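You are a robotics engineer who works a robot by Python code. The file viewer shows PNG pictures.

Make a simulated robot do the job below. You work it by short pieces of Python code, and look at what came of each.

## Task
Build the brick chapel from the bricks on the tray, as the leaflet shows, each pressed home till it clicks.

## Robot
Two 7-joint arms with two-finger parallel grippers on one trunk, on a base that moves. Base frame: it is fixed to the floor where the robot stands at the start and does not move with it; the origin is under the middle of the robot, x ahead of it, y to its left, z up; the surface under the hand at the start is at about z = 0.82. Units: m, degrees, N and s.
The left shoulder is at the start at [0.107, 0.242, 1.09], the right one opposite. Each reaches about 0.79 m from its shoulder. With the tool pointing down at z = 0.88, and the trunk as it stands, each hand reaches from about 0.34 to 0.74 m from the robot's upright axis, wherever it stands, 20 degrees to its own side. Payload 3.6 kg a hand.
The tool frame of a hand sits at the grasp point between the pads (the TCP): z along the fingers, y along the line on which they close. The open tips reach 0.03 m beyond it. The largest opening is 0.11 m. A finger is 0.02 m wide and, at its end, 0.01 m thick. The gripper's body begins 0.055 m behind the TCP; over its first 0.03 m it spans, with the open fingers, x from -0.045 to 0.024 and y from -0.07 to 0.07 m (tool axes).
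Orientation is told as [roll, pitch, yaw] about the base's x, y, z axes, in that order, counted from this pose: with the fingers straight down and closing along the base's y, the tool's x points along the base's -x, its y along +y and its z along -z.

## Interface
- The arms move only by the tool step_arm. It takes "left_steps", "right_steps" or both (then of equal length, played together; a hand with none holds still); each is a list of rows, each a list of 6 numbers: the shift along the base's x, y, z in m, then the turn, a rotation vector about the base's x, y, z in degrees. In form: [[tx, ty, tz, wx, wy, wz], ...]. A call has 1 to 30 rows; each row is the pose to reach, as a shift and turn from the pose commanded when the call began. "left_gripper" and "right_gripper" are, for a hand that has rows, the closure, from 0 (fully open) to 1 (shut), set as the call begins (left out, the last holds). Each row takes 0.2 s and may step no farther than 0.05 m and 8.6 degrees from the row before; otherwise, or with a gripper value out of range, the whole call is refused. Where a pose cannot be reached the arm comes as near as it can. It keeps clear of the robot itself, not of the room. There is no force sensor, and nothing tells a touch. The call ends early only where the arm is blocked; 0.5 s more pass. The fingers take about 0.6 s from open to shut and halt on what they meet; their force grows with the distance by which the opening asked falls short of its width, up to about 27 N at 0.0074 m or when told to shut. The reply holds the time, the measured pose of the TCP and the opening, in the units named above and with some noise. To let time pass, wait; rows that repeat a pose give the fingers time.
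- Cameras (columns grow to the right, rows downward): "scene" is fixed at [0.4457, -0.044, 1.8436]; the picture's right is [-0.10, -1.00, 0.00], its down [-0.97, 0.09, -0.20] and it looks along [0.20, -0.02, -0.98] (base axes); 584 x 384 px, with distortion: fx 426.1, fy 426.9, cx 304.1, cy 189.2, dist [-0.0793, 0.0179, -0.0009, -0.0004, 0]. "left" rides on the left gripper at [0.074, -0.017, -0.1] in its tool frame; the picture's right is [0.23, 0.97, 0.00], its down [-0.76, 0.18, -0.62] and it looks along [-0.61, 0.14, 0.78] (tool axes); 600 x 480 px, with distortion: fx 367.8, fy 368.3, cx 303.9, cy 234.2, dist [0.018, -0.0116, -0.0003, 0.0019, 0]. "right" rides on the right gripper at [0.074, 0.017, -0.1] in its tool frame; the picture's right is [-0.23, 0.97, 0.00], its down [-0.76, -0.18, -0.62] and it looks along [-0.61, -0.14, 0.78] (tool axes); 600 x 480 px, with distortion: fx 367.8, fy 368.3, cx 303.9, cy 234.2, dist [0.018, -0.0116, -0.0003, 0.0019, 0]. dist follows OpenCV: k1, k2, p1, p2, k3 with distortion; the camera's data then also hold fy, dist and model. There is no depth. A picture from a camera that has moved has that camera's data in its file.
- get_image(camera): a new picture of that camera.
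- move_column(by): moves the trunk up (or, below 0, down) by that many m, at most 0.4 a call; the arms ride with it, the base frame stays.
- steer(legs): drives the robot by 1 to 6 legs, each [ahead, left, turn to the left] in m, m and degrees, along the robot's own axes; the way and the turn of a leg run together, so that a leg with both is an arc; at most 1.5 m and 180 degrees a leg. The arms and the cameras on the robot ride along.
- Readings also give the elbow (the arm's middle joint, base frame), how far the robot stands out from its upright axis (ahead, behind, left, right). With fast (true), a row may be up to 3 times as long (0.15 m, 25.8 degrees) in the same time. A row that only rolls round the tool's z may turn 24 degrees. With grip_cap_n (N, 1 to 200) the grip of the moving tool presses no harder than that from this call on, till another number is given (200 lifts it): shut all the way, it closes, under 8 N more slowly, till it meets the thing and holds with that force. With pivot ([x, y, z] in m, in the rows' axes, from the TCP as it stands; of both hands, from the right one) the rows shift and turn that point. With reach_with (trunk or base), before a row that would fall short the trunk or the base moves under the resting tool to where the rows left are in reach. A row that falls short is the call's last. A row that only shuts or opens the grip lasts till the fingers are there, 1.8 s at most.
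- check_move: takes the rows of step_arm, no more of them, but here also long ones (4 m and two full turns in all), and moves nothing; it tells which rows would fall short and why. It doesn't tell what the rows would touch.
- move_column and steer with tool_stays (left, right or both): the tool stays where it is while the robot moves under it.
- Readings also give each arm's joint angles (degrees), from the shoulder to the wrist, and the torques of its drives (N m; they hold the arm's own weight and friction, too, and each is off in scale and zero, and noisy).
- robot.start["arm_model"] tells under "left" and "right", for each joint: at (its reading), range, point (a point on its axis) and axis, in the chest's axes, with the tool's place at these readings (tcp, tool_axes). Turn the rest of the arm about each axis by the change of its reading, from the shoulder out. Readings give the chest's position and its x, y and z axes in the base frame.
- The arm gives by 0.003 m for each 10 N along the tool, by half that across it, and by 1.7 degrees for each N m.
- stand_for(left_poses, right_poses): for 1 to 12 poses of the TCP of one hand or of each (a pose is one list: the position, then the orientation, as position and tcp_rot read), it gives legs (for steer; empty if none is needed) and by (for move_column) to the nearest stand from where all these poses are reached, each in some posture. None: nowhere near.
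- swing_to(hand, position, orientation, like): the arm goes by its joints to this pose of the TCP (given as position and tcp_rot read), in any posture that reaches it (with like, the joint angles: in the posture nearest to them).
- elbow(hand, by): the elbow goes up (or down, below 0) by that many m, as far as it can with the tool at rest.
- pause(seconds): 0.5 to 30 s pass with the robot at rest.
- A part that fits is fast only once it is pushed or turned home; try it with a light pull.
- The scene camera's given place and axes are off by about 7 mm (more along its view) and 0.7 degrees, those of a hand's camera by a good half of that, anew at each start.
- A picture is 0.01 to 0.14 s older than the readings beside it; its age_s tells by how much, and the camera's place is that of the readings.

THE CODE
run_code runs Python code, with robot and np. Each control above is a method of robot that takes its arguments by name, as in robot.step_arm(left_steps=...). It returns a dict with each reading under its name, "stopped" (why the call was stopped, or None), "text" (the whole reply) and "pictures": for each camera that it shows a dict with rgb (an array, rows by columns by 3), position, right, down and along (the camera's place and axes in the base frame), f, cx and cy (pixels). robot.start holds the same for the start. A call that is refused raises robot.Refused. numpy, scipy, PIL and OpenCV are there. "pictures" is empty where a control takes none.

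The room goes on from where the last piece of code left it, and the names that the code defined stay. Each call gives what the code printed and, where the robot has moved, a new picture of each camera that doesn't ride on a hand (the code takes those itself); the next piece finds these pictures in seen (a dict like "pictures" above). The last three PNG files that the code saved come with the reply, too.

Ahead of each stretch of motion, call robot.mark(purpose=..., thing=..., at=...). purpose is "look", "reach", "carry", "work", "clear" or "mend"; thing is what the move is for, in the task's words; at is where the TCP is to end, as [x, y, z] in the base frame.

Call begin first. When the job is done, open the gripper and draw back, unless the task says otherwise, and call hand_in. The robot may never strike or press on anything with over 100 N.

Request:
begin()

```text
The code runs in /workdir/runs/start0.
t: 0.0
left_position: [0.5132, 0.1575, 1.1179]
left_tcp_rot: [0.0, 0.0, 0.0]
left_opening: 0.1101
left_joint angles: [138.2, 31.8, -98.4, 89.3, 162.6, -124.8, 101.8]
left_joint torques: [12.84, -0.5, 5.87, -3.09, 0.08, 0.0, -0.02]
left_elbow: [0.3395, 0.3834, 1.2412]
right_position: [0.3755, -0.1701, 1.0655]
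right_tcp_rot: [0.0, 0.0, 0.0]
right_opening: 0.1101
right_joint angles: [127.0, 45.9, -79.9, 126.3, -105.4, 126.1, -139.8]
right_joint torques: [12.07, -1.54, 6.09, -2.4, 0.02, 0.12, 0.11]
right_elbow: [0.3243, -0.445, 1.1858]
trunk travel left (down, up): [-0.207, 0.556]
robot x, y, heading: [0.0034, 0.0005, 0.1]
stands out: [0.568, 0.27, 0.451, 0.512]
chest position: [0.0874, 0.0005, 1.094]
chest axes: [[0.9699, 0.0, -0.2434], [0.0, 1.0, 0.0], [0.2434, 0.0, 0.9699]]
at 0 s; pictures: scene
```

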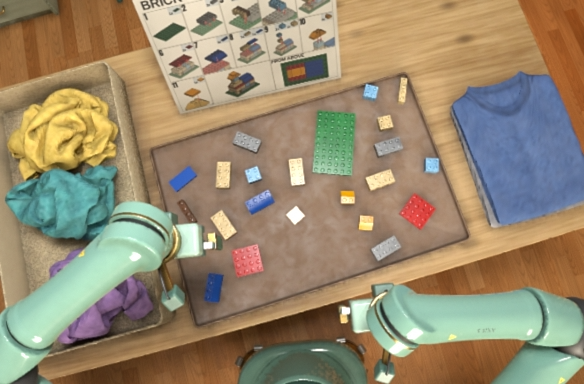

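```python
import numpy as np, cv2, os
from PIL import Image
print(robot.start.keys())
for k,v in robot.start.items():
    if k not in ('pictures',): print(k, v)
ims={}
for c in ['scene','left','right']:
    r=robot.get_image(camera=c)
    print(r['text'])
    p=r['pictures'][c]; ims[c]=p
    print({k:v for k,v in p.items() if k!='rgb'})
Image.fromarray(ims['scene']['rgb']).resize((584*3,384*3),Image.LANCZOS).save('s.png')
Image.fromarray(ims['left']['rgb']).resize((1200,960),Image.LANCZOS).save('l.png')
Image.fromarray(ims['right']['rgb']).resize((1200,960),Image.LANCZOS).save('r.png')
```

```text
dict_keys(['stopped', 'text', 't', 'left_position', 'left_tcp_rot', 'left_opening', 'left_joint angles', 'left_joint torques', 'left_elbow', 'right_position', 'right_tcp_rot', 'right_opening', 'right_joint angles', 'right_joint torques', 'right_elbow', 'trunk travel left (down, up)', 'robot x, y, heading', 'stands out', 'chest position', 'chest axes', 'pictures', 'arm_model'])
stopped None
text t: 0.0
left_position: [0.5132, 0.1575, 1.1179]
left_tcp_rot: [0.0, 0.0, 0.0]
left_opening: 0.1101
left_joint angles: [138.2, 31.8, -98.4, 89.3, 162.6, -124.8, 101.8]
left_joint torques: [12.84, -0.5, 5.87, -3.09, 0.08, 0.0, -0.02]
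left_elbow: [0.3395, 0.3834, 1.2412]
right_position: [0.3755, -0.1701, 1.0655]
right_tcp_rot: [0.0, 0.0, 0.0]
right_opening: 0.1101
right_joint angles: [127.0, 45.9, -79.9, 126.3, -105.4, 126.1, -139.8]
right_joint torques: [12.07, -1.54, 6.09, -2.4, 0.02, 0.12, 0.11]
right_elbow: [0.3243, -0.445, 1.1858]
trunk travel left (down, up): [-0.207, 0.556]
robot x, y, heading: [0.0034, 0.0005, 0.1]
stands out: [0.568, 0.27, 0.451, 0.512]
chest position: [0.0874, 0.0005, 1.094]
chest axes: [[0.9699, 0.0, -0.2434], [0.0, 1.0, 0.0], [0.2434, 0.0, 0.9699]]
t 0.0
left_position [0.5132, 0.1575, 1.1179]
left_tcp_rot [0.0, 0.0, 0.0]
left_opening 0.1101
left_joint angles [138.2, 31.8, -98.4, 89.3, 162.6, -124.8, 101.8]
left_joint torques [12.84, -0.5, 5.87, -3.09, 0.08, 0.0, -0.02]
left_elbow [0.3395, 0.3834, 1.2412]
right_position [0.3755, -0.1701, 1.0655]
right_tcp_rot [0.0, 0.0, 0.0]
right_opening 0.1101
right_joint angles [127.0, 45.9, -79.9, 126.3, -105.4, 126.1, -139.8]
right_joint torques [12.07, -1.54, 6.09, -2.4, 0.02, 0.12, 0.11]
right_elbow [0.3243, -0.445, 1.1858]
trunk travel left (down, up) [-0.207, 0.556]
robot x, y, heading [0.0034, 0.0005, 0.1]
stands out [0.568, 0.27, 0.451, 0.512]
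chest position [0.0874, 0.0005, 1.094]
chest axes [[0.9699, 0.0, -0.2434], [0.0, 1.0, 0.0], [0.2434, 0.0, 0.9699]]
arm_model {'left': {'at': [138.2, 31.77, -98.37, 89.28, 162.63, -124.83, 101.79], 'range': [[-66.0, 170.0], [-23.0, 147.0], [-147.0, 147.0], [2.0, 144.0], [-164.0, 164.0], [-164.0, 164.0], [-172.0, 172.0]], 'point': [[0.0193, 0.1737, 0.0001], [0.0193, 0.2417, 0.0001], [0.0723, 0.291, 0.0595], [0.2092, 0.3815, 0.2065], [0.2682, 0.3202, 0.2525], [0.3588, 0.1568, 0.3111], [0.3722, 0.1568, 0.2578]], 'axis': [[0.0, -1.0, 0.0], [-0.7459, 0.0, 0.6661], [-0.5663, -0.5265, -0.6342], [0.6869, 0.1238, -0.7161], [-0.4625, 0.8345, -0.2994], [-0.9439, 0.1763, 0.2791], [-0.243, -0.0001, 0.97]], 'slides': [False, False, False, False, False, False, False], 'tcp': [0.405, 0.1568, 0.1268], 'tool_axes': [[-0.97, -0.0007, -0.243], [-0.0007, 1.0, -0.0001], [0.243, 0.0001, -0.97]]}, 'right': {'at': [127.0, 45.94, -79.91, 126.34, -105.41, 126.09, -139.8], 'range': [[-66.0, 170.0], [-23.0, 147.0], [-147.0, 147.0], [2.0, 144.0], [-164.0, 164.0], [-164.0, 164.0], [-172.0, 172.0]], 'point': [[0.0193, -0.1737, 0.0001], [0.0193, -0.2417, 0.0001], [0.0712, -0.3089, 0.0394], [0.2059, -0.4459, 0.1473], [0.2306, -0.3609, 0.1861], [0.2386, -0.1695, 0.2267], [0.252, -0.1695, 0.1734]], 'axis': [[0.0, -1.0, 0.0], [0.6023, 0.0, -0.7983], [0.5551, -0.7186, 0.4188], [-0.6934, -0.1218, 0.7102], [0.041, 0.9773, 0.2076], [-0.4205, 0.6614, -0.6211], [0.2432, 0.0, -0.97]], 'slides': [False, False, False, False, False, False, False], 'tcp': [0.2849, -0.1695, 0.0425], 'tool_axes': [[-0.97, -0.0001, -0.2432], [-0.0001, 1.0, -0.0001], [0.2432, 0.0, -0.97]]}}
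taken
{'position': array([ 0.4457, -0.044 ,  1.8436]), 'right': array([-0.0964, -0.9953,  0.    ]), 'down': array([-0.9747,  0.0944, -0.2028]), 'along': array([ 0.2019, -0.0196, -0.9792]), 'f': 426.1, 'cx': 304.1, 'cy': 189.2, 'fy': 426.9, 'dist': array([-0.0793,  0.0179, -0.0009, -0.0004,  0.    ]), 'model': 'radial', 'age_s': 0.132}
taken
{'position': array([0.439 , 0.1389, 1.2184]), 'right': array([-2.264e-01,  9.740e-01,  3.000e-04]), 'down': array([0.7616, 0.1768, 0.6234]), 'along': array([ 0.6071,  0.1413, -0.7819]), 'f': 367.8, 'cx': 303.9, 'cy': 234.2, 'fy': 368.3, 'dist': array([ 0.018 , -0.0116, -0.0003,  0.0019,  0.    ]), 'model': 'radial', 'age_s': 0.102}
taken
{'position': array([ 0.3024, -0.1533,  1.1664]), 'right': array([0.2284, 0.9736, 0.001 ]), 'down': array([ 0.7621, -0.1794,  0.622 ]), 'along': array([ 0.6058, -0.1413, -0.783 ]), 'f': 367.8, 'cx': 303.9, 'cy': 234.2, 'fy': 368.3, 'dist': array([ 0.018 , -0.0116, -0.0003,  0.0019,  0.    ]), 'model': 'radial', 'age_s': 0.106}
at 0 s; pictures: s.png, l.png, r.png
```

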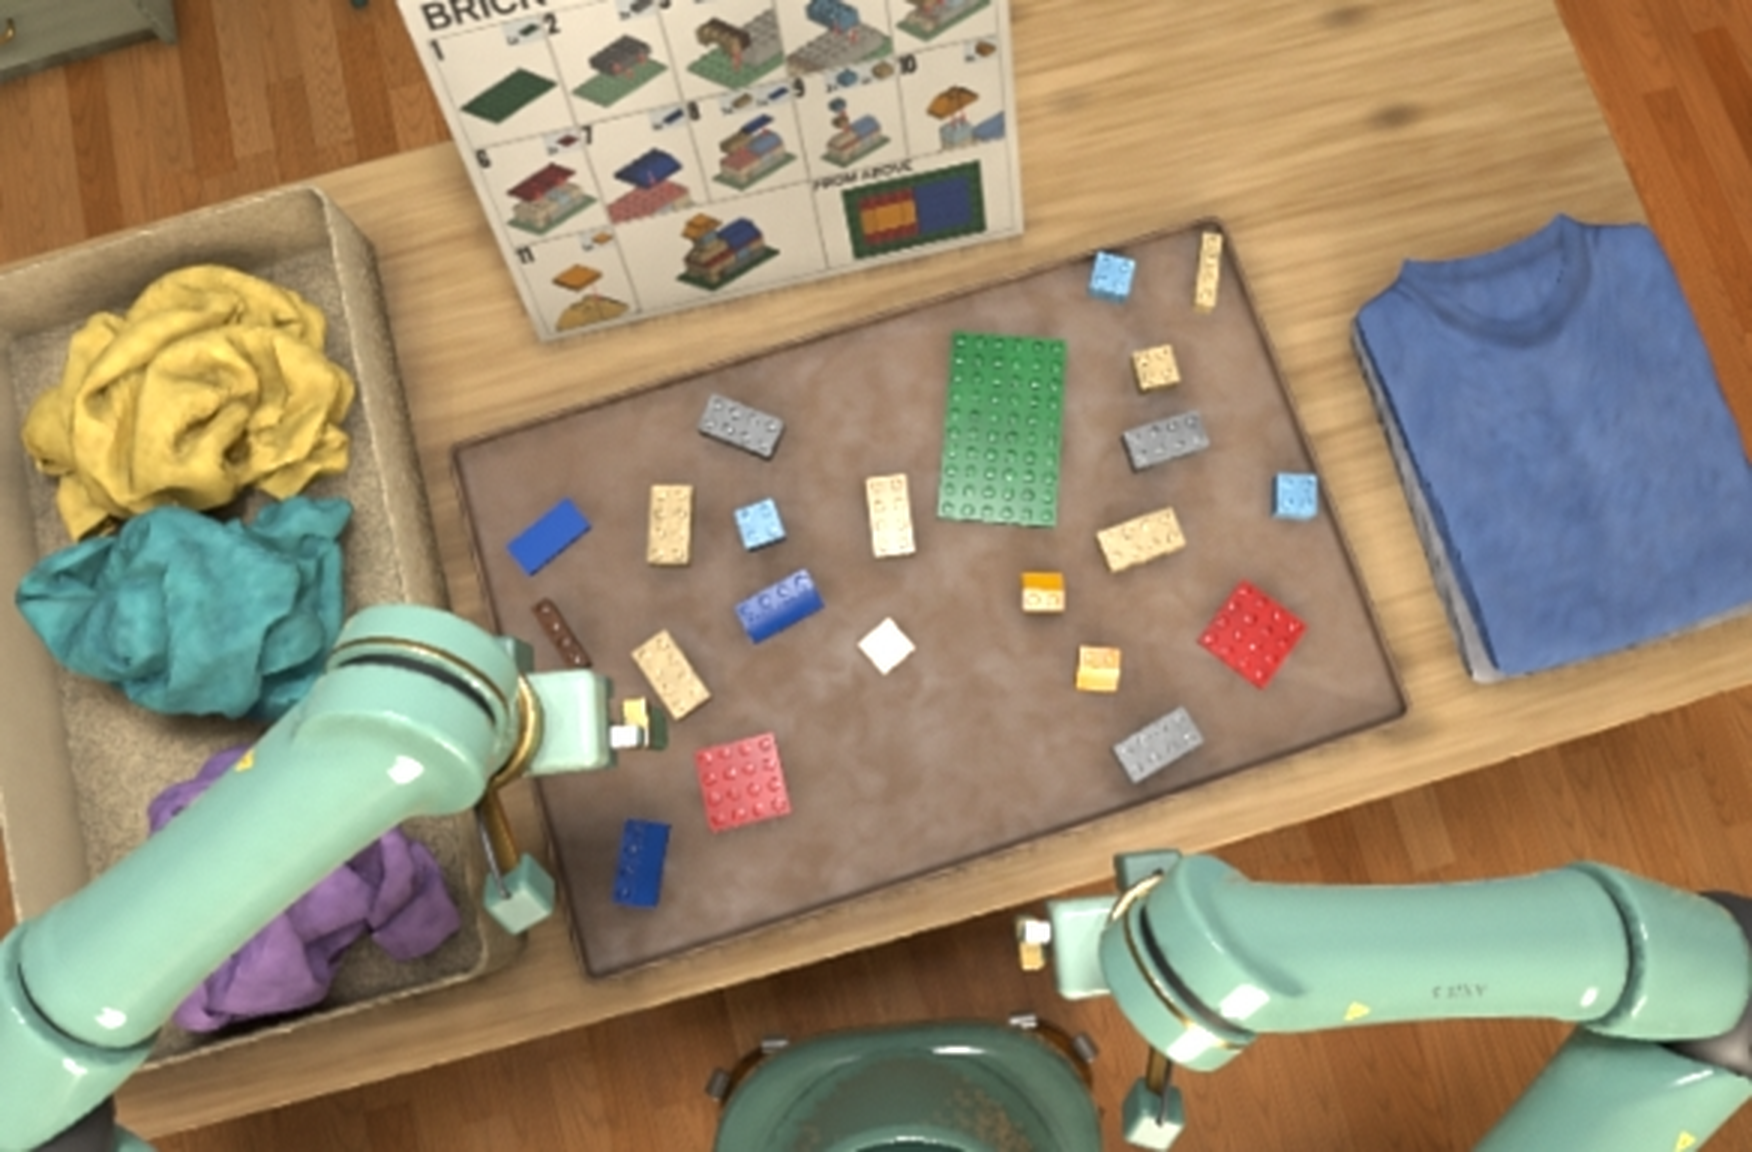

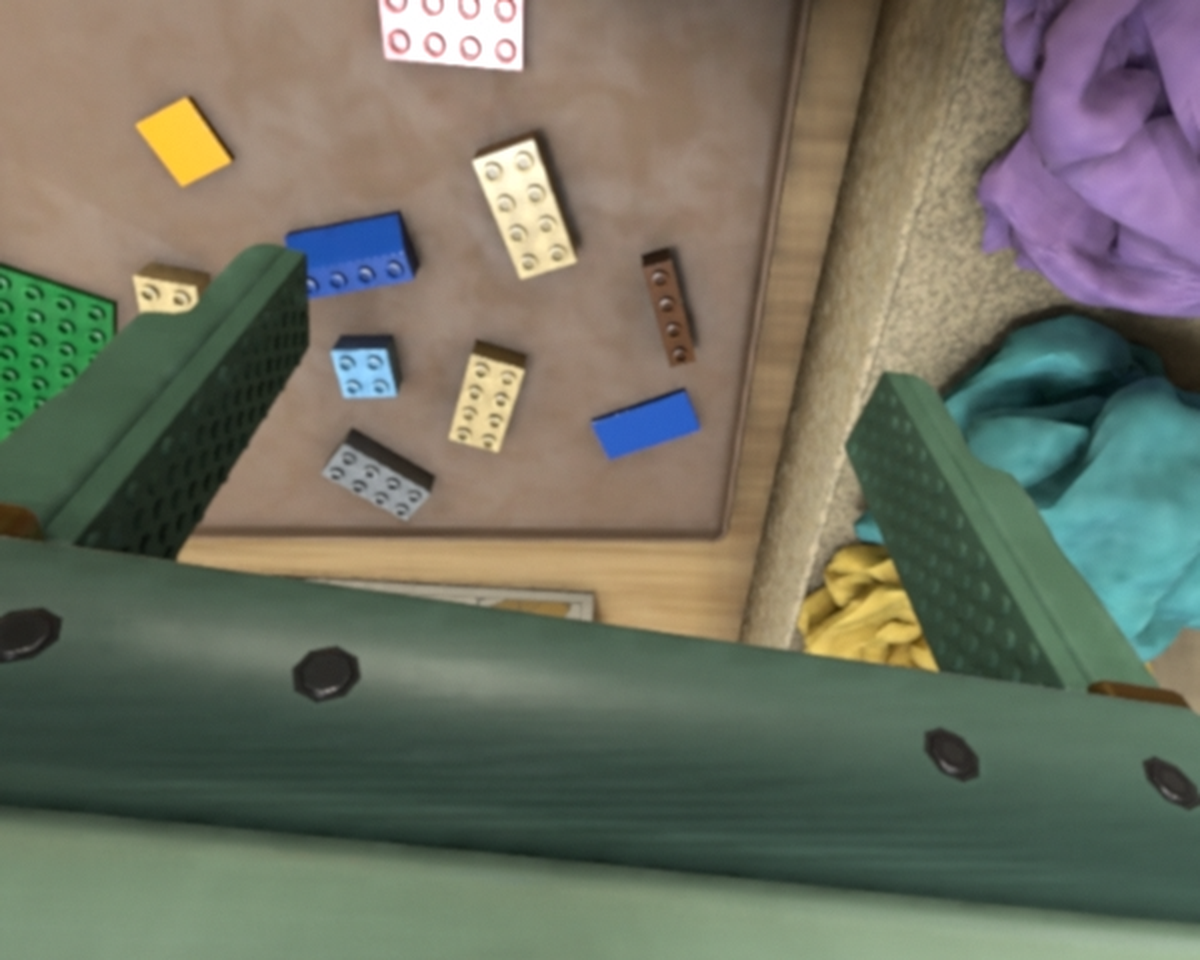

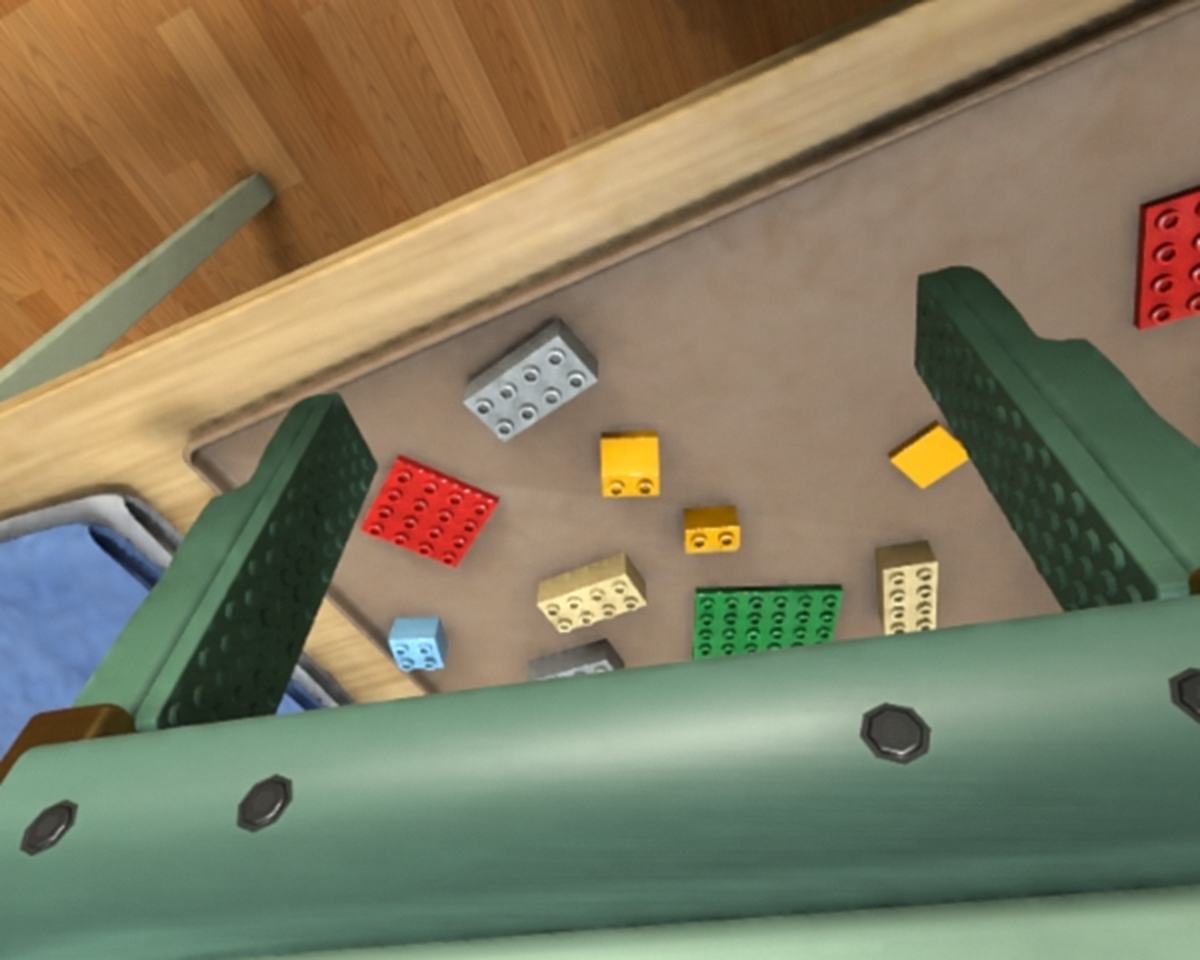

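```python
def avg(c,n=8):
    a=[]
    for i in range(n):
        p=robot.get_image(camera=c)['pictures'][c]; a.append(p['rgb'].astype(np.float32))
    p=dict(p); p['rgb']=np.clip(np.mean(a,0),0,255).astype(np.uint8); p['f32']=np.mean(a,0); return p
S0=avg('scene',12); L0=avg('left',6); R0=avg('right',6)
def crop(p,x0,y0,x1,y1,s,name,rot=False):
    im=Image.fromarray(p['rgb'][y0:y1,x0:x1]).resize(((x1-x0)*s,(y1-y0)*s),Image.LANCZOS)
    if rot: im=im.rotate(180)
    im.save(name)
crop(S0,125,0,350,120,8,'a.png')
crop(S0,140,60,480,335,5,'b.png')
```

```text
at 0 s; pictures: a.png, b.png
```

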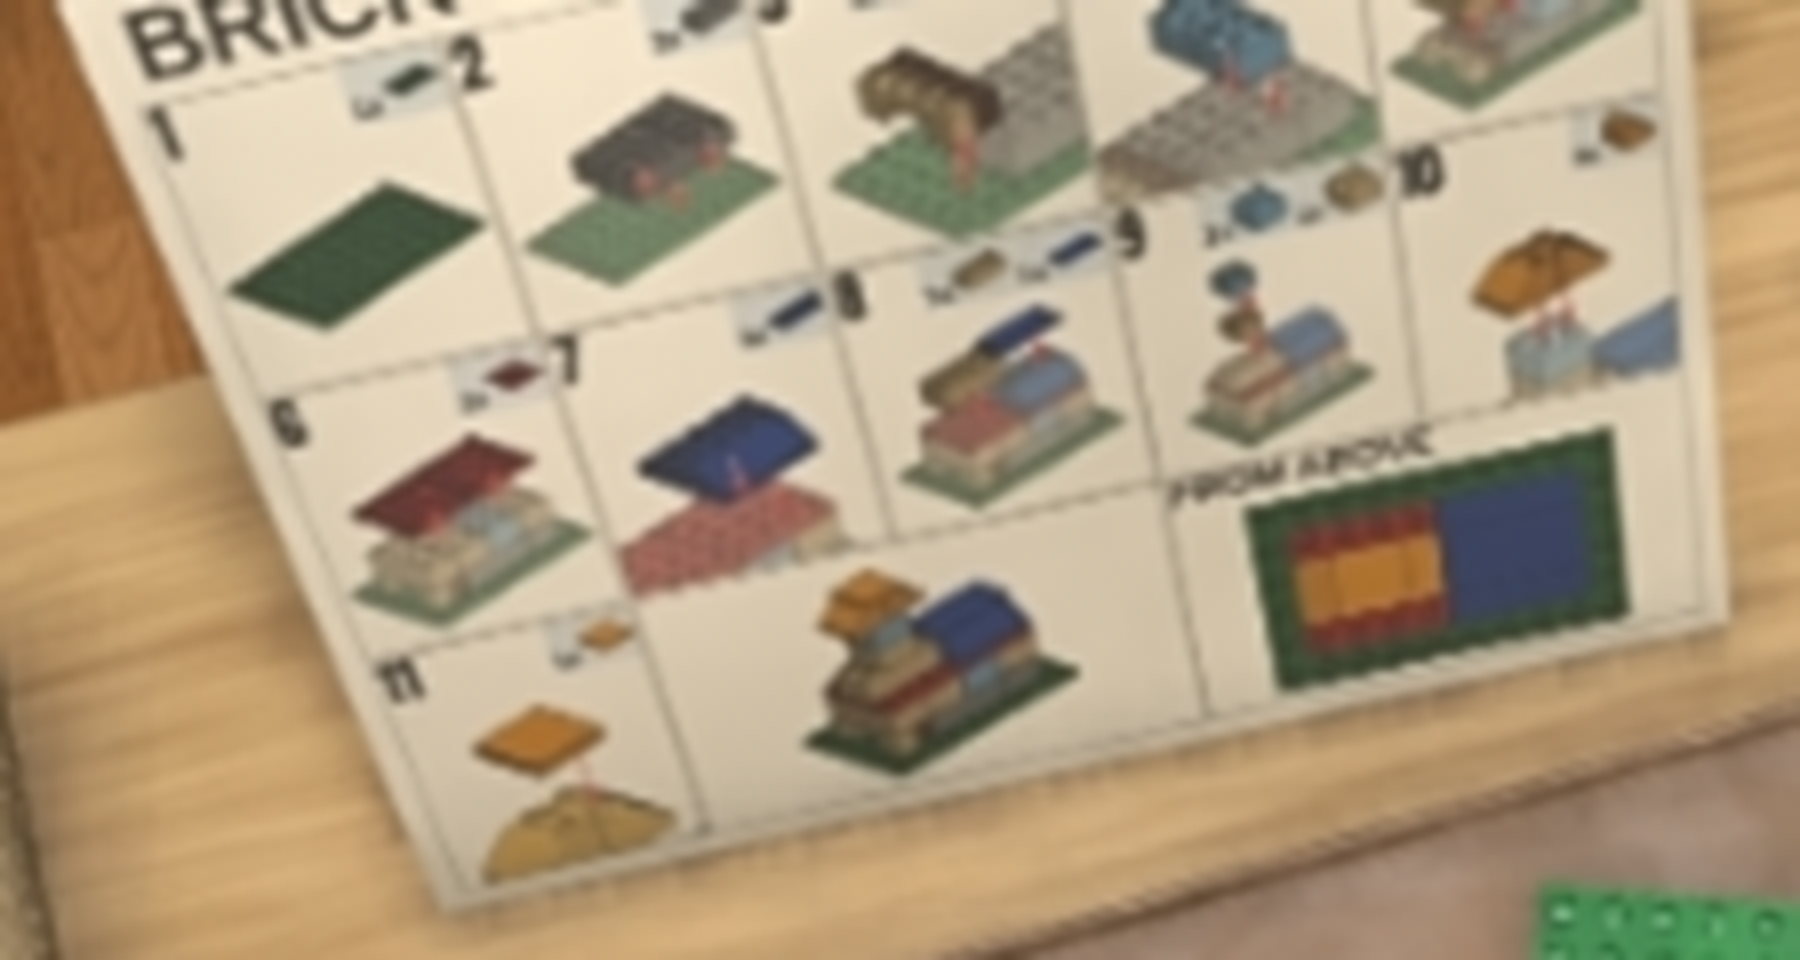

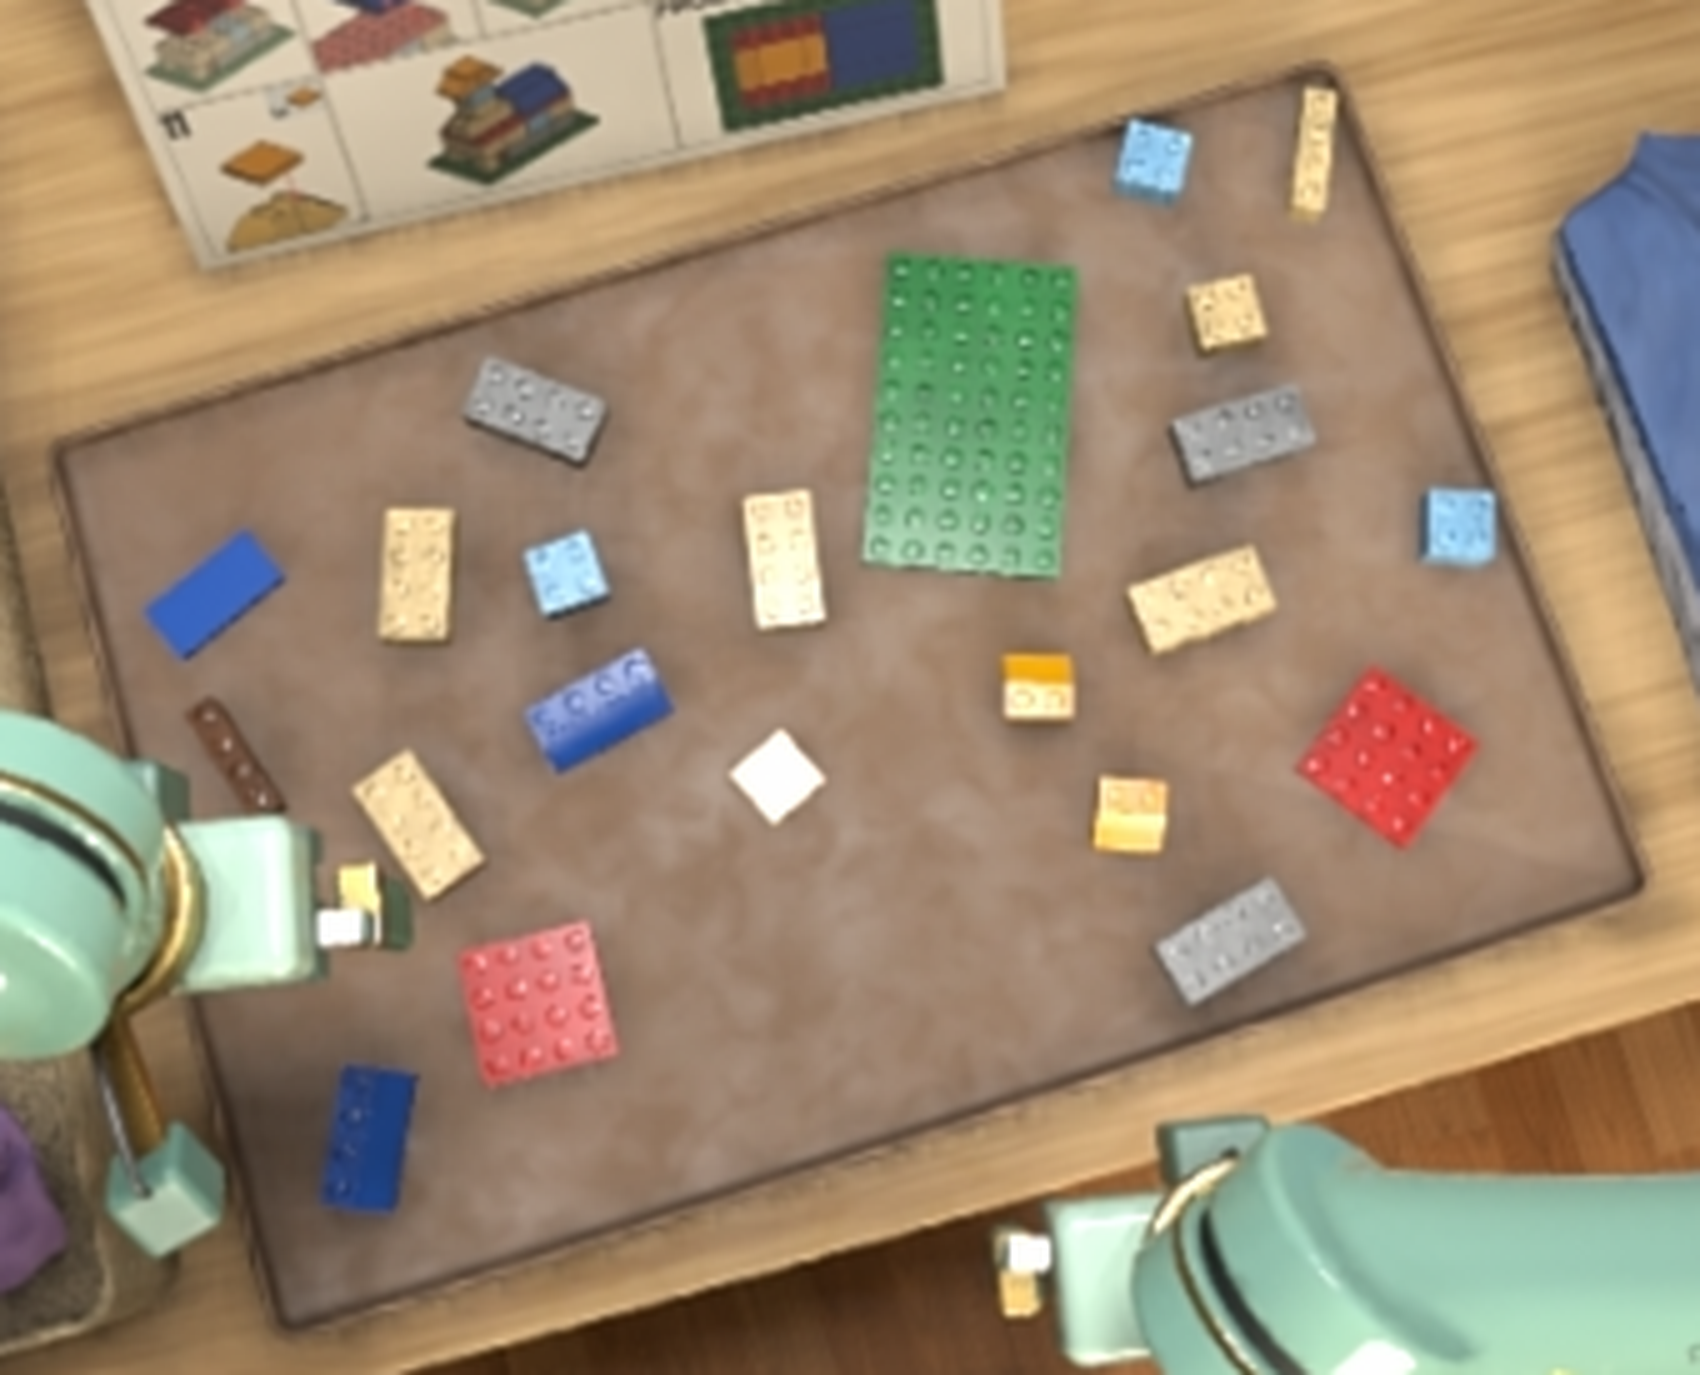

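```python
from scipy.spatial.transform import Rotation as Rot
from scipy.optimize import least_squares
np.set_printoptions(precision=4,suppress=True,linewidth=160)
def Kof(p): return np.array([[p['f'],0,p['cx']],[0,p['fy'],p['cy']],[0,0,1.]])
def Rof(p):
    M=np.array([p['right'],p['down'],p['along']]).T
    u,s,vt=np.linalg.svd(M); return u@vt
def rays(p,uv):
    uv=np.array(uv,float).reshape(-1,1,2)
    n=cv2.undistortPoints(uv,Kof(p),np.array(p['dist'])).reshape(-1,2)
    d=np.c_[n,np.ones(len(n))]@Rof(p).T
    return d
def bp(p,uv,z):
    d=rays(p,uv); o=np.array(p['position'])
    return o+d*((z-o[2])/d[:,2])[:,None]
def proj(p,X):
    X=np.array(X,float).reshape(-1,3)
    c=(X-np.array(p['position']))@Rof(p)
    x=c[:,0]/c[:,2]; y=c[:,1]/c[:,2]; k1,k2,p1,p2,k3=p['dist']
    r2=x*x+y*y; g=1+k1*r2+k2*r2*r2+k3*r2**3
    xd=x*g+2*p1*x*y+p2*(r2+2*x*x); yd=y*g+p1*(r2+2*y*y)+2*p2*x*y
    return np.c_[p['f']*xd+p['cx'],p['fy']*yd+p['cy']]
def b2s(u,v): return (140+(u+.5)/5-.5,60+(v+.5)/5-.5)
print('leaflet',bp(S0,[(181,113),(341,78)],0.815))
print('tray',bp(S0,[b2s(55,450),b2s(1330,62),b2s(1643,885),b2s(285,1330)],0.825))
pl=bp(S0,[b2s(888,250),b2s(1080,265),b2s(1060,580),b2s(862,565)],0.825);print('plate',pl,[np.linalg.norm(pl[i]-pl[i-1]) for i in range(4)])
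names=dict(g1=(537,410),g2=(1243,432),g3=(1232,940),t1=(416,572),t2=(784,558),t3=(1203,598),t4=(420,824),t22=(1226,312),arch=(1314,152),brown=(236,755),b1=(566,572),b2=(1155,158),b3=(1460,525),r1=(540,1003),r2=(1388,756),s1=(600,710),s2=(370,1138),tile=(215,595),o1=(1039,688),o2=(1131,815),otile=(777,777))
for k,v in names.items(): print(k,bp(S0,[b2s(*v)],0.835)[0])
# triangulate orange tile
def tri(obs):
    A=np.zeros((3,3));b=np.zeros(3)
    for p,uv in obs:
        d=rays(p,[uv])[0];d/=np.linalg.norm(d);M=np.eye(3)-np.outer(d,d);A+=M;b+=M@np.array(p['position'])
    return np.linalg.solve(A,b)
print(tri([(L0,(184/2,141/2)),(R0,(931/2,456/2))]),tri([(L0,(184/2,141/2)),(S0,b2s(777,777))]),tri([(S0,b2s(777,777)),(R0,(931/2,456/2))]))
# leaflet side edges
for uv in [(132,0),(336,0)]:
    print([bp(S0,[uv],z)[0] for z in (0.9,1.0,1.1)])
```

```text
leaflet [[ 0.8879  0.2325  0.815 ]
 [ 0.9441 -0.1895  0.815 ]]
tray [[ 0.7938  0.3102  0.825 ]
 [ 0.941  -0.3589  0.825 ]
 [ 0.501  -0.448   0.825 ]
 [ 0.3587  0.2148  0.825 ]]
plate [[ 0.8581 -0.1175  0.825 ]
 [ 0.8408 -0.214   0.825 ]
 [ 0.6784 -0.184   0.825 ]
 [ 0.6953 -0.0877  0.825 ]] [np.float64(0.165478350199389), np.float64(0.09802078185847378), np.float64(0.16515742755826063), np.float64(0.09771194042014987)]
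g1 [0.787  0.0652 0.835 ]
g2 [ 0.7421 -0.2822  0.835 ]
g3 [ 0.495  -0.2431  0.835 ]
t1 [0.7104 0.1298 0.835 ]
t2 [ 0.7    -0.0498  0.835 ]
t3 [ 0.6604 -0.2511  0.835 ]
t4 [0.5869 0.1351 0.835 ]
t22 [ 0.8052 -0.2824  0.835 ]
arch [ 0.887  -0.3398  0.835 ]
brown [0.6285 0.2219 0.835 ]
b1 [0.7033 0.0567 0.835 ]
b2 [ 0.8911 -0.2578  0.835 ]
b3 [ 0.6848 -0.383   0.835 ]
r1 [0.4974 0.0841 0.835 ]
r2 [ 0.5746 -0.33    0.835 ]
s1 [0.6337 0.0453 0.835 ]
s2 [0.4426 0.1676 0.835 ]
tile [0.7085 0.2289 0.835 ]
o1 [ 0.624  -0.1661  0.835 ]
o2 [ 0.5586 -0.2028  0.835 ]
otile [ 0.5932 -0.0365  0.835 ]
[ 0.5812 -0.0369  0.8457] [ 0.5884 -0.0387  0.8361] [ 0.5924 -0.035   0.8355]
[array([1.1746, 0.3286, 0.9   ]), array([1.0973, 0.2891, 1.    ]), array([1.0201, 0.2496, 1.1   ])]
[array([ 1.1182, -0.1904,  0.9   ]), array([ 1.0469, -0.1749,  1.    ]), array([ 0.9757, -0.1594,  1.1   ])]
at 0 s; pictures: none, as the robot has not moved
```

```python
A,B=bp(S0,[(181,113),(341,78)],0.825)
ex=(B-A)/np.linalg.norm(B-A); hb=np.array([-ex[1],ex[0],0]); th=np.radians(25)
ey=hb*np.sin(th)+np.array([0,0,np.cos(th)])
print(A,B,ex,ey,np.linalg.norm(B-A))
def rectify(p,O,ex,ey,u0,u1,v0,v1,ppm,key='rgb'):
    us=np.arange(u0,u1,1/ppm); vs=np.arange(v1,v0,-1/ppm)
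    U,V=np.meshgrid(us,vs); X=O+U[...,None]*ex+V[...,None]*ey
    uv=proj(p,X.reshape(-1,3)).reshape(U.shape+(2,)).astype(np.float32)
    return cv2.remap(p[key],uv[...,0],uv[...,1],cv2.INTER_CUBIC)
Image.fromarray(rectify(S0,A,ex,ey,-0.02,0.45,-0.02,0.38,3000)).save('a.png')
R_HOME=np.diag([-1.,1,-1])
def Rtool(rpy): return Rot.from_euler('xyz',rpy,degrees=True).as_matrix()@R_HOME
CAMT={}
for h,p in (('left',L0),('right',R0)):
    Rt=Rtool(robot.start[h+'_tcp_rot']); t=np.array(robot.start[h+'_position'])
    CAMT[h]=(Rt.T@(p['position']-t),Rt.T@Rof(p)); print(CAMT[h])
def camat(h,pos,rpy):
    Rt=Rtool(rpy); q=dict(L0 if h=='left' else R0); Rc=Rt@CAMT[h][1]
    q.update(position=np.array(pos)+Rt@CAMT[h][0],right=Rc[:,0],down=Rc[:,1],along=Rc[:,2]); return q
def preview(h,pos,rpy):
    q=camat(h,pos,rpy); im=q['rgb'].copy()
    for u in np.linspace(0.012,0.41,6):
        pts=proj(q,[A+u*ex+v*ey for v in np.linspace(0,0.33,10)]); cv2.polylines(im,[pts.astype(np.int32)],False,(255,0,0),1)
    for v in [0.01,0.11,0.21,0.31]:
        pts=proj(q,[A+u*ex+v*ey for u in np.linspace(0,0.42,10)]); cv2.polylines(im,[pts.astype(np.int32)],False,(255,255,0),1)
    return im
ps=[([0.74,0.04,1.14],[0,-40,-5]),([0.78,0.04,1.15],[0,-45,-5]),([0.72,0.04,1.12],[0,-50,-5]),([0.80,0.04,1.13],[0,-55,-5])]
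Image.fromarray(np.vstack([np.hstack([preview('left',*ps[0]),preview('left',*ps[1])]),np.hstack([preview('left',*ps[2]),preview('left',*ps[3])])])).save('b.png')
```

```text
[0.8836 0.2298 0.825 ] [ 0.9392 -0.1881  0.825 ] [ 0.1318 -0.9913  0.    ] [0.4189 0.0557 0.9063] 0.42156971243715574
(array([ 0.0742, -0.0186, -0.1005]), array([[ 0.2264, -0.7617, -0.6072],
       [ 0.974 ,  0.1768,  0.1413],
       [-0.0003, -0.6234,  0.7819]]))
(array([ 0.0731,  0.0168, -0.1009]), array([[-0.2284, -0.7621, -0.6058],
       [ 0.9736, -0.1794, -0.1413],
       [-0.001 , -0.622 ,  0.783 ]]))
at 0 s; pictures: a.png, b.png
```

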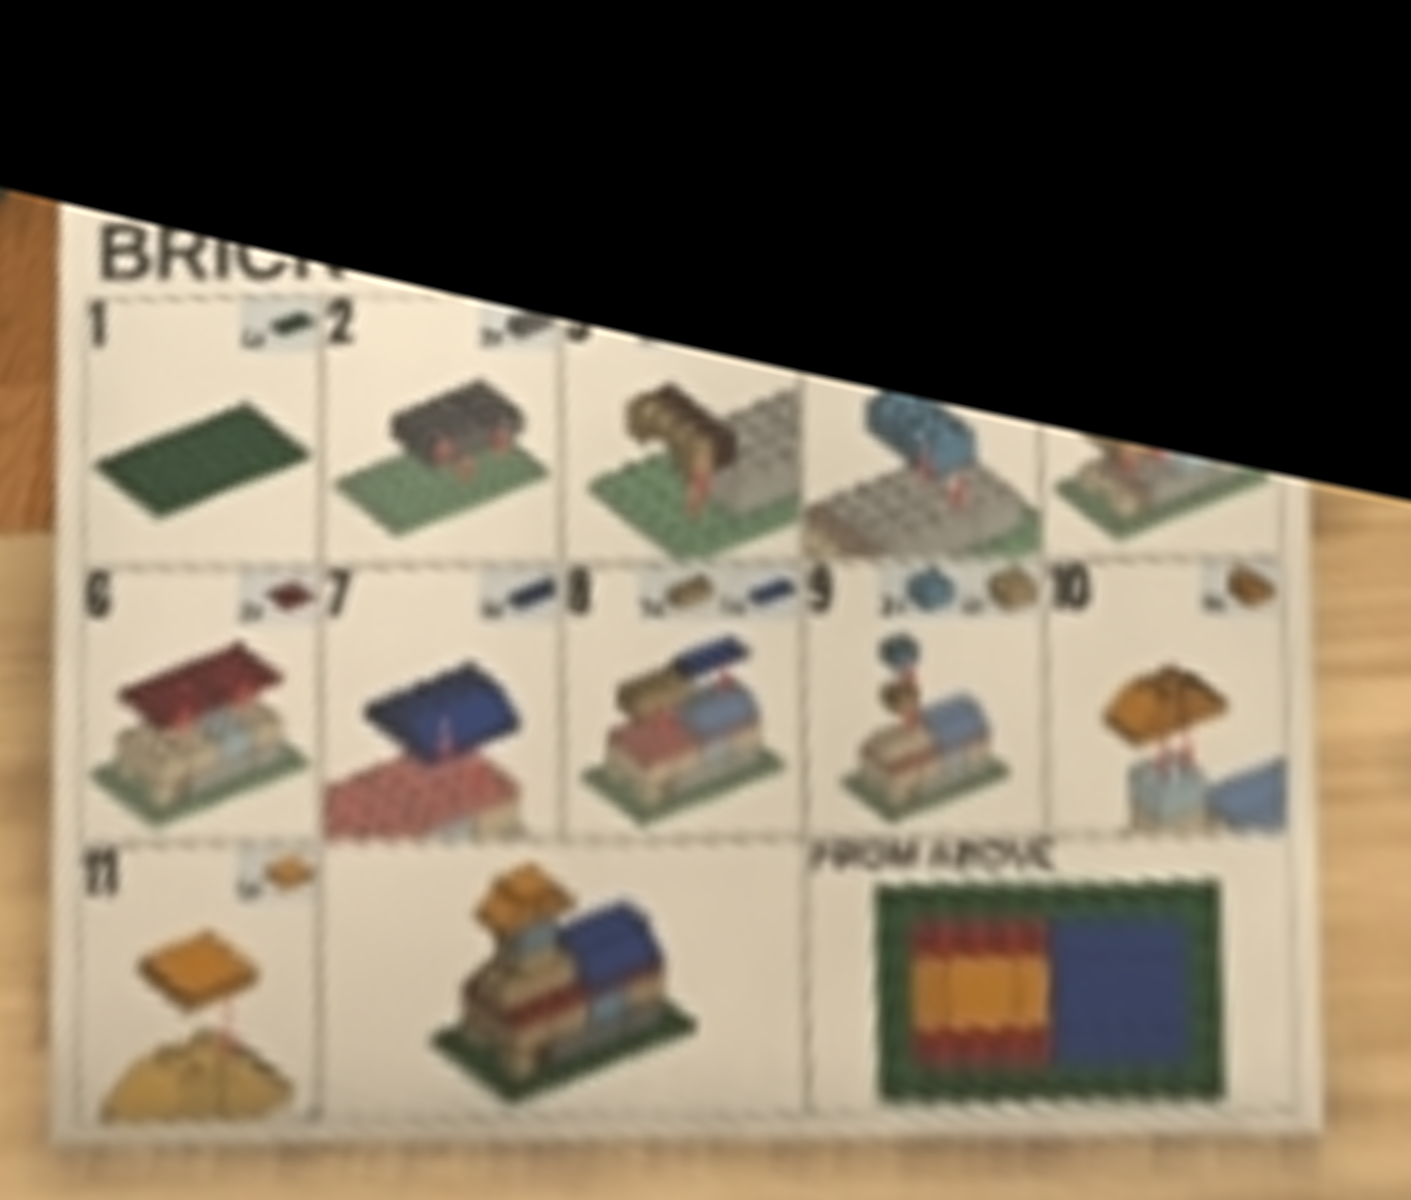

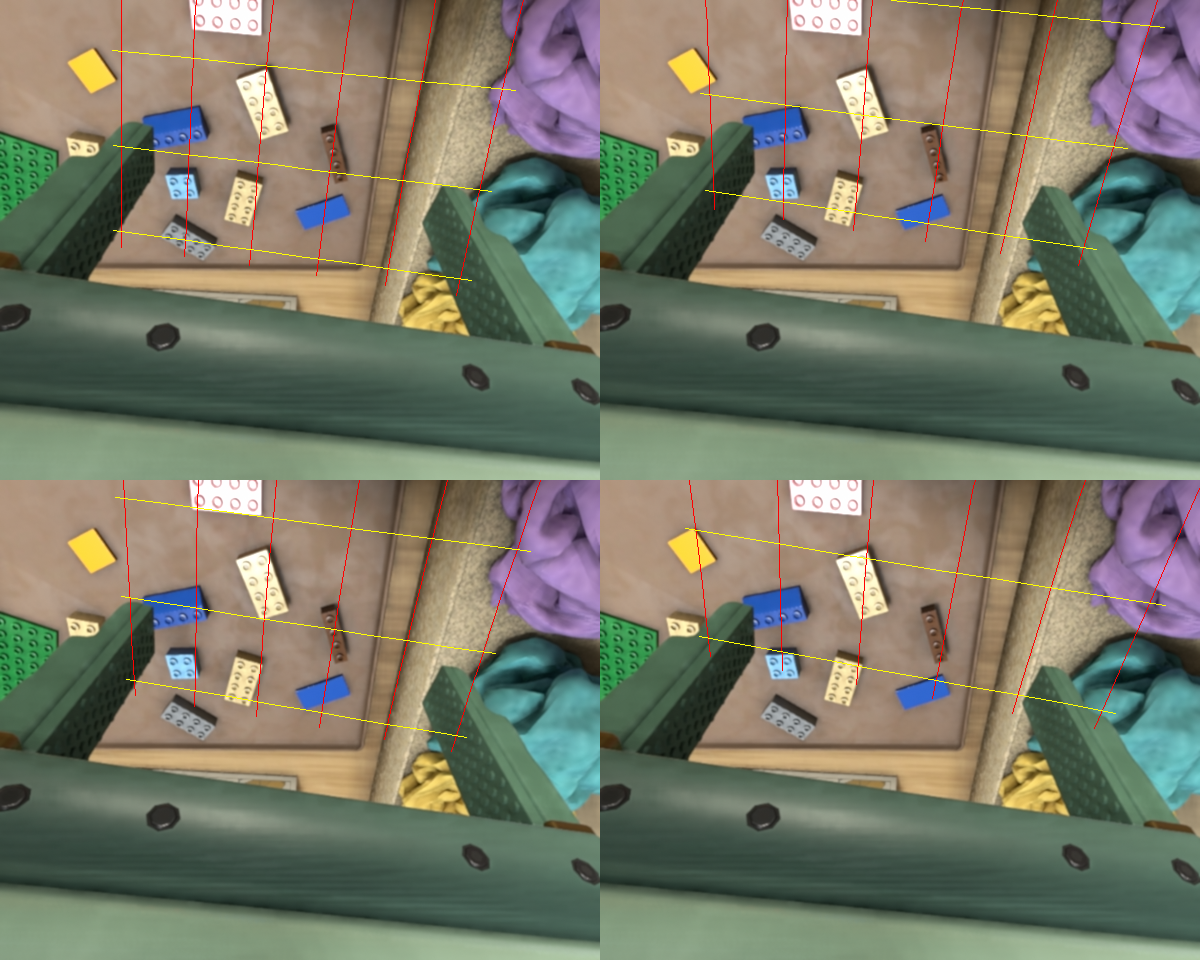

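```python
print('table edge',bp(S0,[(400,277),(584,230),(200,338),(100,365)],0.82))
Lp=[[0.44,0.168,0.865,0,0,0],[0.708,0.229,0.865,0,0,0],[0.497,0.084,0.865,0,0,0],[0.77,-0.15,0.88,0,0,0],[0.787,0.065,0.865,0,0,0]]
Rp=[[0.887,-0.34,0.865,0,0,0],[0.891,-0.258,0.865,0,0,0],[0.495,-0.243,0.865,0,0,0],[0.77,-0.15,0.88,0,0,0],[0.83,-0.16,0.88,0,0,0]]
for l,r in [(Lp,Rp),(None,Rp),(Lp,None)]:
    kw={}
    if l: kw['left_poses']=l
    if r: kw['right_poses']=r
    try: print(robot.stand_for(**kw)['text'])
    except Exception as e: print('ERR',e)
c=np.array(robot.start['left_position'])
print(robot.check_move(left_steps=[list(np.array([0.80,-0.01,1.13])-c)+[0,-45,0]])['text'])
c=np.array(robot.start['right_position'])
for t in ([0.887,-0.34,0.865],[0.77,-0.15,0.88],[0.70,-0.15,0.88],[0.30,-0.2,0.865]):
    print(t,robot.check_move(right_steps=[list(np.array(t)-c)+[0,0,0]])['text'])
```

```text
table edge [[ 0.4235 -0.2703  0.82  ]
 [ 0.4861 -0.748   0.82  ]
 [ 0.3296  0.2097  0.82  ]
 [ 0.2872  0.4482  0.82  ]]
legs: None
by: None
legs: [[0.225, -0.225, 0.0], [0.0, 0.0, 60.0]]
by: 0.2
legs: [[0.075, -0.15, 0.0], [0.0, 0.0, -30.0]]
by: -0.2
left hand would fall short: row 1 (row 1: the arm is stretched; short by 0.059 m and 7.0 degrees; no clear posture reaches the last pose from here; it does with the base 0.1 m ahead and 0.0 to the left; with reach_with the robot looks for a place from which the rows are in reach)
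[0.887, -0.34, 0.865] right hand would fall short: row 1 (row 1: joint 7 at its end (1 is at the shoulder); short by 0.32 m and 0.0 degrees; no clear posture reaches the last pose from here; it does with the base 0.2 m ahead and 0.0 to the left and the trunk moved by -0.15; with reach_with the robot looks for a place from which the rows are in reach)
[0.77, -0.15, 0.88] right hand would fall short: row 1 (row 1: joint 7 at its end (1 is at the shoulder); short by 0.132 m and 0.0 degrees; no clear posture reaches the last pose from here; it does with the base 0.1 m ahead and 0.0 to the left and the trunk moved by -0.15; with reach_with the robot looks for a place from which the rows are in reach)
[0.7, -0.15, 0.88] right hand would fall short: row 1 (row 1: joint 7 at its end (1 is at the shoulder); short by 0.046 m and 0.0 degrees; another posture of the arm reaches the last pose; with reach_with the robot looks for a place from which the rows are in reach)
[0.3, -0.2, 0.865] right hand would fall short: row 1 (row 1: joint 4 at its end (1 is at the shoulder); short by 0.101 m and 0.0 degrees; the last pose is in reach with the trunk moved by 0.1 m; with reach_with the robot looks for a place from which the rows are in reach)
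at 0 s; pictures: scene
```

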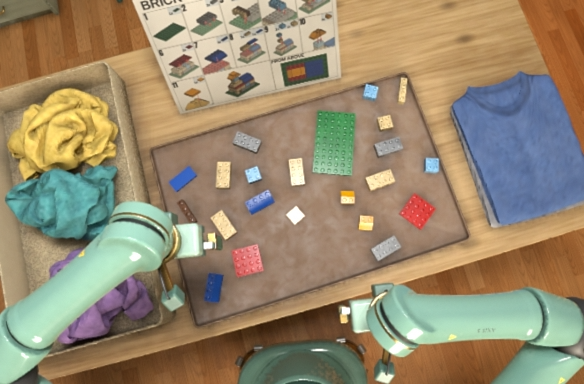

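```python
AM=robot.start['arm_model']
def rodr(a,t):
    K=np.array([[0,-a[2],a[1]],[a[2],0,-a[0]],[-a[1],a[0],0]]); return np.eye(3)+np.sin(t)*K+(1-np.cos(t))*K@K
ARM={h:dict(at=np.array(AM[h]['at']),rng=np.array(AM[h]['range']),pt=np.array(AM[h]['point']),ax=np.array(AM[h]['axis'])/np.linalg.norm(AM[h]['axis'],axis=1)[:,None],tcp=np.array(AM[h]['tcp']),Rt=np.array(AM[h]['tool_axes']).T) for h in ('left','right')}
def fk(h,q,chest=None):
    a=ARM[h]; R=np.eye(3); t=np.zeros(3)
    if chest is not None: t,R=chest[0].copy(),chest[1].copy()
    P=[];Z=[]
    for i in range(7):
        P.append(R@a['pt'][i]+t); Z.append(R@a['ax'][i])
        Ri=rodr(a['ax'][i],np.radians(q[i]-a['at'][i])); ti=a['pt'][i]-Ri@a['pt'][i]
        t=R@ti+t; R=R@Ri
    p=R@a['tcp']+t; P=np.array(P);Z=np.array(Z)
    J=np.vstack([np.cross(Z,p-P).T,Z.T])
    return p,R@a['Rt'],J,P
def chest_of(r): return np.array(r['chest position']),np.array(r['chest axes']).T
CH0=chest_of(robot.start)
for h in ('left','right'):
    p,R,J,P=fk(h,ARM[h]['at'],CH0); print(p,R,P)
def ik(h,p,R,q0,chest,it=60,null=0.05):
    q=np.array(q0,float); rng=ARM[h]['rng']; mid=rng.mean(1); half=(rng[:,1]-rng[:,0])/2
    for i in range(it):
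        pp,RR,J,P=fk(h,q,chest)
        e=np.r_[p-pp,0.3*Rot.from_matrix(R@RR.T).as_rotvec()]; Jw=J.copy(); Jw[3:]*=0.3
        n=np.linalg.norm(e)
        if n>0.1: e*=0.1/n
        Ji=Jw.T@np.linalg.inv(Jw@Jw.T+1e-4*np.eye(6))
        dq=Ji@e
        if i<it-8: dq+=(np.eye(7)-Ji@Jw)@(-null*4*((q-mid)/half)**5)
        q=np.clip(q+np.degrees(dq),rng[:,0],rng[:,1])
    pp,RR,J,P=fk(h,q,chest)
    err=np.linalg.norm(p-pp)+0.3*np.linalg.norm(Rot.from_matrix(R@RR.T).as_rotvec())
    return q,err,np.min(np.minimum(q-rng[:,0],rng[:,1]-q)),P
rs=np.random.RandomState(0)
for h,t in (('right',[0.55,-0.1,0.88]),('left',[0.55,-0.1,0.88])):
    for yaw in (-90,-45,0,45,90,180):
        sols=[]
        for k in range(14):
            q0=ARM[h]['at'] if k==0 else rs.uniform(*ARM[h]['rng'].T)
            q,e,m,P=ik(h,np.array(t),Rtool([0,0,yaw]),q0,CH0)
            if e<0.002 or k==0: sols.append((k,q.round(),round(e,3),round(m),P[3].round(2)))
        print(h,yaw); 
        for s in sols[:5]: print('   ',*s)
```

```text
[0.5111 0.1573 1.1184] [[-0.9999 -0.0007 -0.0004]
 [-0.0007  1.      0.0001]
 [ 0.0004  0.0001 -0.9999]] [[0.1061 0.1742 1.0894]
 [0.1061 0.2422 1.0894]
 [0.172  0.2915 1.1341]
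 [0.3406 0.382  1.2434]
 [0.409  0.3207 1.2736]
 [0.5111 0.1573 1.3084]
 [0.5111 0.1573 1.2534]]
[ 0.3741 -0.169   1.0659] [[-1.     -0.0001 -0.0002]
 [-0.0001  1.      0.    ]
 [ 0.0002 -0.0001 -1.    ]] [[ 0.1061 -0.1732  1.0894]
 [ 0.1061 -0.2412  1.0894]
 [ 0.166  -0.3084  1.1149]
 [ 0.323  -0.4454  1.1868]
 [ 0.3564 -0.3604  1.2184]
 [ 0.374  -0.169   1.2558]
 [ 0.374  -0.169   1.2008]]
right -90
    0 [ 112.   24. -104.   90. -112.   95.  -54.] 0.0 43 [ 0.4  -0.34  1.12]
    1 [ 111.   24. -103.   90. -112.   95.  -54.] 0.0 44 [ 0.4  -0.34  1.12]
    5 [ 115.   23. -110.   90. -106.   89.  -53.] 0.0 37 [ 0.4  -0.34  1.14]
    6 [  86.   22.  -68.   90.  121. -132. -160.] 0.0 12 [ 0.39 -0.33  1.01]
    10 [ 111.   24. -103.   90. -113.   96.  -55.] 0.0 44 [ 0.4  -0.34  1.12]
right -45
    0 [ 112.   24. -105.   90. -110.   94.  -99.] 0.0 42 [ 0.4  -0.34  1.12]
    1 [ 111.   24. -104.   90. -112.   95.  -99.] 0.0 43 [ 0.4  -0.34  1.12]
    8 [ 112.   24. -104.   90. -111.   95.  -99.] 0.0 43 [ 0.4  -0.34  1.12]
right 0
    0 [ 115.   23. -109.   90. -106.   90. -143.] 0.0 29 [ 0.4  -0.34  1.14]
    3 [ 115.   23. -109.   90. -106.   90. -143.] 0.0 29 [ 0.4  -0.34  1.14]
    4 [ 101.   25.  -89.   90.  122. -109.  100.] 0.0 42 [ 0.4  -0.35  1.07]
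    5 [ 115.   23. -108.   90. -107.   91. -143.] 0.0 29 [ 0.4  -0.34  1.13]
right 45
    0 [ 122.   20. -120.   90.  -94.   80. -172.] 0.074 0 [ 0.4  -0.32  1.17]
    3 [  99.   25.  -86.   90. -131.  112.  163.] 0.0 9 [ 0.4  -0.35  1.06]
    7 [ 100.   25.  -87.   90.  122. -111.   55.] 0.0 42 [ 0.4  -0.35  1.07]
right 90
    0 [ 123.   20. -121.   90.  -93.   79. -172.] 0.309 0 [ 0.4  -0.32  1.17]
    2 [ 108.   25. -100.   90. -116.   99.  124.] 0.0 47 [ 0.4  -0.35  1.11]
    3 [ 73.  15. -48.  90. 161. 164.  70.] 0.001 0 [ 0.38 -0.3   0.95]
    4 [ 100.   25.  -88.   90.  122. -110.   10.] 0.0 42 [ 0.4  -0.35  1.07]
    8 [  99.   25.  -86.   90.  122. -111.   11.] 0.0 42 [ 0.4  -0.35  1.07]
right 180
    0 [ 123.   20. -121.   90.  -93.   79. -172.] 0.782 0 [ 0.4  -0.32  1.17]
    3 [ 110.   24. -102.   90. -114.   97.   35.] 0.0 45 [ 0.4  -0.34  1.11]
    5 [ 73.  15. -48.  90. 161. 164. -20.] 0.001 0 [ 0.38 -0.3   0.95]
    12 [ 113.   24. -107.   90. -109.   92.   37.] 0.0 40 [ 0.4  -0.34  1.13]
left -90
    0 [  97.  -12.  -82.   54.  117. -115.   13.] 0.0 11 [0.4  0.15 1.06]
    1 [  97.  -12.  -82.   54.  117. -115.   13.] 0.0 11 [0.4  0.15 1.06]
    8 [  97.  -12.  -82.   54.  117. -114.   13.] 0.0 11 [0.4  0.15 1.06]
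    11 [ 107.  -12. -101.   54. -111.   99.  125.] 0.0 11 [0.4  0.15 1.1 ]
left -45
    0 [  97.  -12.  -82.   54.  117. -115.   58.] 0.0 11 [0.4  0.15 1.06]
    2 [  97.  -12.  -81.   54.  116. -116.   59.] 0.0 11 [0.4  0.15 1.06]
    5 [  97.  -12.  -82.   54.  117. -115.   58.] 0.0 11 [0.4  0.15 1.06]
    8 [  97.  -12.  -81.   54.  116. -115.   59.] 0.0 11 [0.4  0.15 1.06]
    12 [  98.  -12.  -83.   54.  118. -114.   58.] 0.0 11 [0.4  0.15 1.06]
left 0
    0 [  98.  -12.  -84.   54.  118. -113.  103.] 0.0 11 [0.4  0.15 1.06]
    4 [  97.  -12.  -83.   54.  117. -114.  103.] 0.0 11 [0.4  0.15 1.06]
    5 [  98.  -12.  -84.   54.  118. -113.  103.] 0.0 11 [0.4  0.15 1.06]
    7 [  98.  -12.  -84.   54.  118. -113.  103.] 0.0 11 [0.4  0.15 1.06]
    10 [  98.  -12.  -83.   54.  118. -114.  103.] 0.0 11 [0.4  0.15 1.06]
left 45
    0 [ 102.  -12.  -91.   54.  123. -107.  145.] 0.0 11 [0.41 0.15 1.08]
    5 [ 102.  -12.  -90.   54.  122. -108.  145.] 0.0 11 [0.41 0.15 1.08]
    6 [ 102.  -12.  -91.   54.  123. -108.  145.] 0.0 11 [0.41 0.15 1.08]
    10 [ 108.  -12. -102.   54. -109.   98. -100.] 0.0 11 [0.4  0.15 1.1 ]
    11 [ 108.  -12. -102.   54. -109.   98. -100.] 0.0 11 [0.4  0.15 1.11]
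left 90
    0 [ 119.  -17. -123.   54.  149.  -84.  172.] 0.014 0 [0.39 0.13 1.15]
    4 [  91.  -14.  -70.   54.  109. -125. -163.] 0.0 9 [0.4  0.14 1.03]
    11 [ 109.  -12. -103.   54. -107.   97.  -55.] 0.0 11 [0.4  0.15 1.11]
    13 [ 108.  -12. -102.   54. -109.   98.  -55.] 0.0 11 [0.4  0.15 1.11]
left 180
    0 [ 126.  -23. -147.   44.  164.  -84.  172.] 0.532 0 [0.38 0.11 1.17]
    3 [  97.  -12.  -81.   54.  116. -116.  -76.] 0.0 11 [0.4  0.15 1.06]
    6 [  97.  -12.  -82.   54.  117. -115.  -77.] 0.0 11 [0.4  0.15 1.06]
    8 [  97.  -12.  -81.   54.  116. -116.  -76.] 0.0 11 [0.4  0.15 1.06]
    9 [  97.  -12.  -81.   54.  116. -115.  -76.] 0.0 11 [0.4  0.15 1.06]
at 0 s; pictures: none, as the robot has not moved
```

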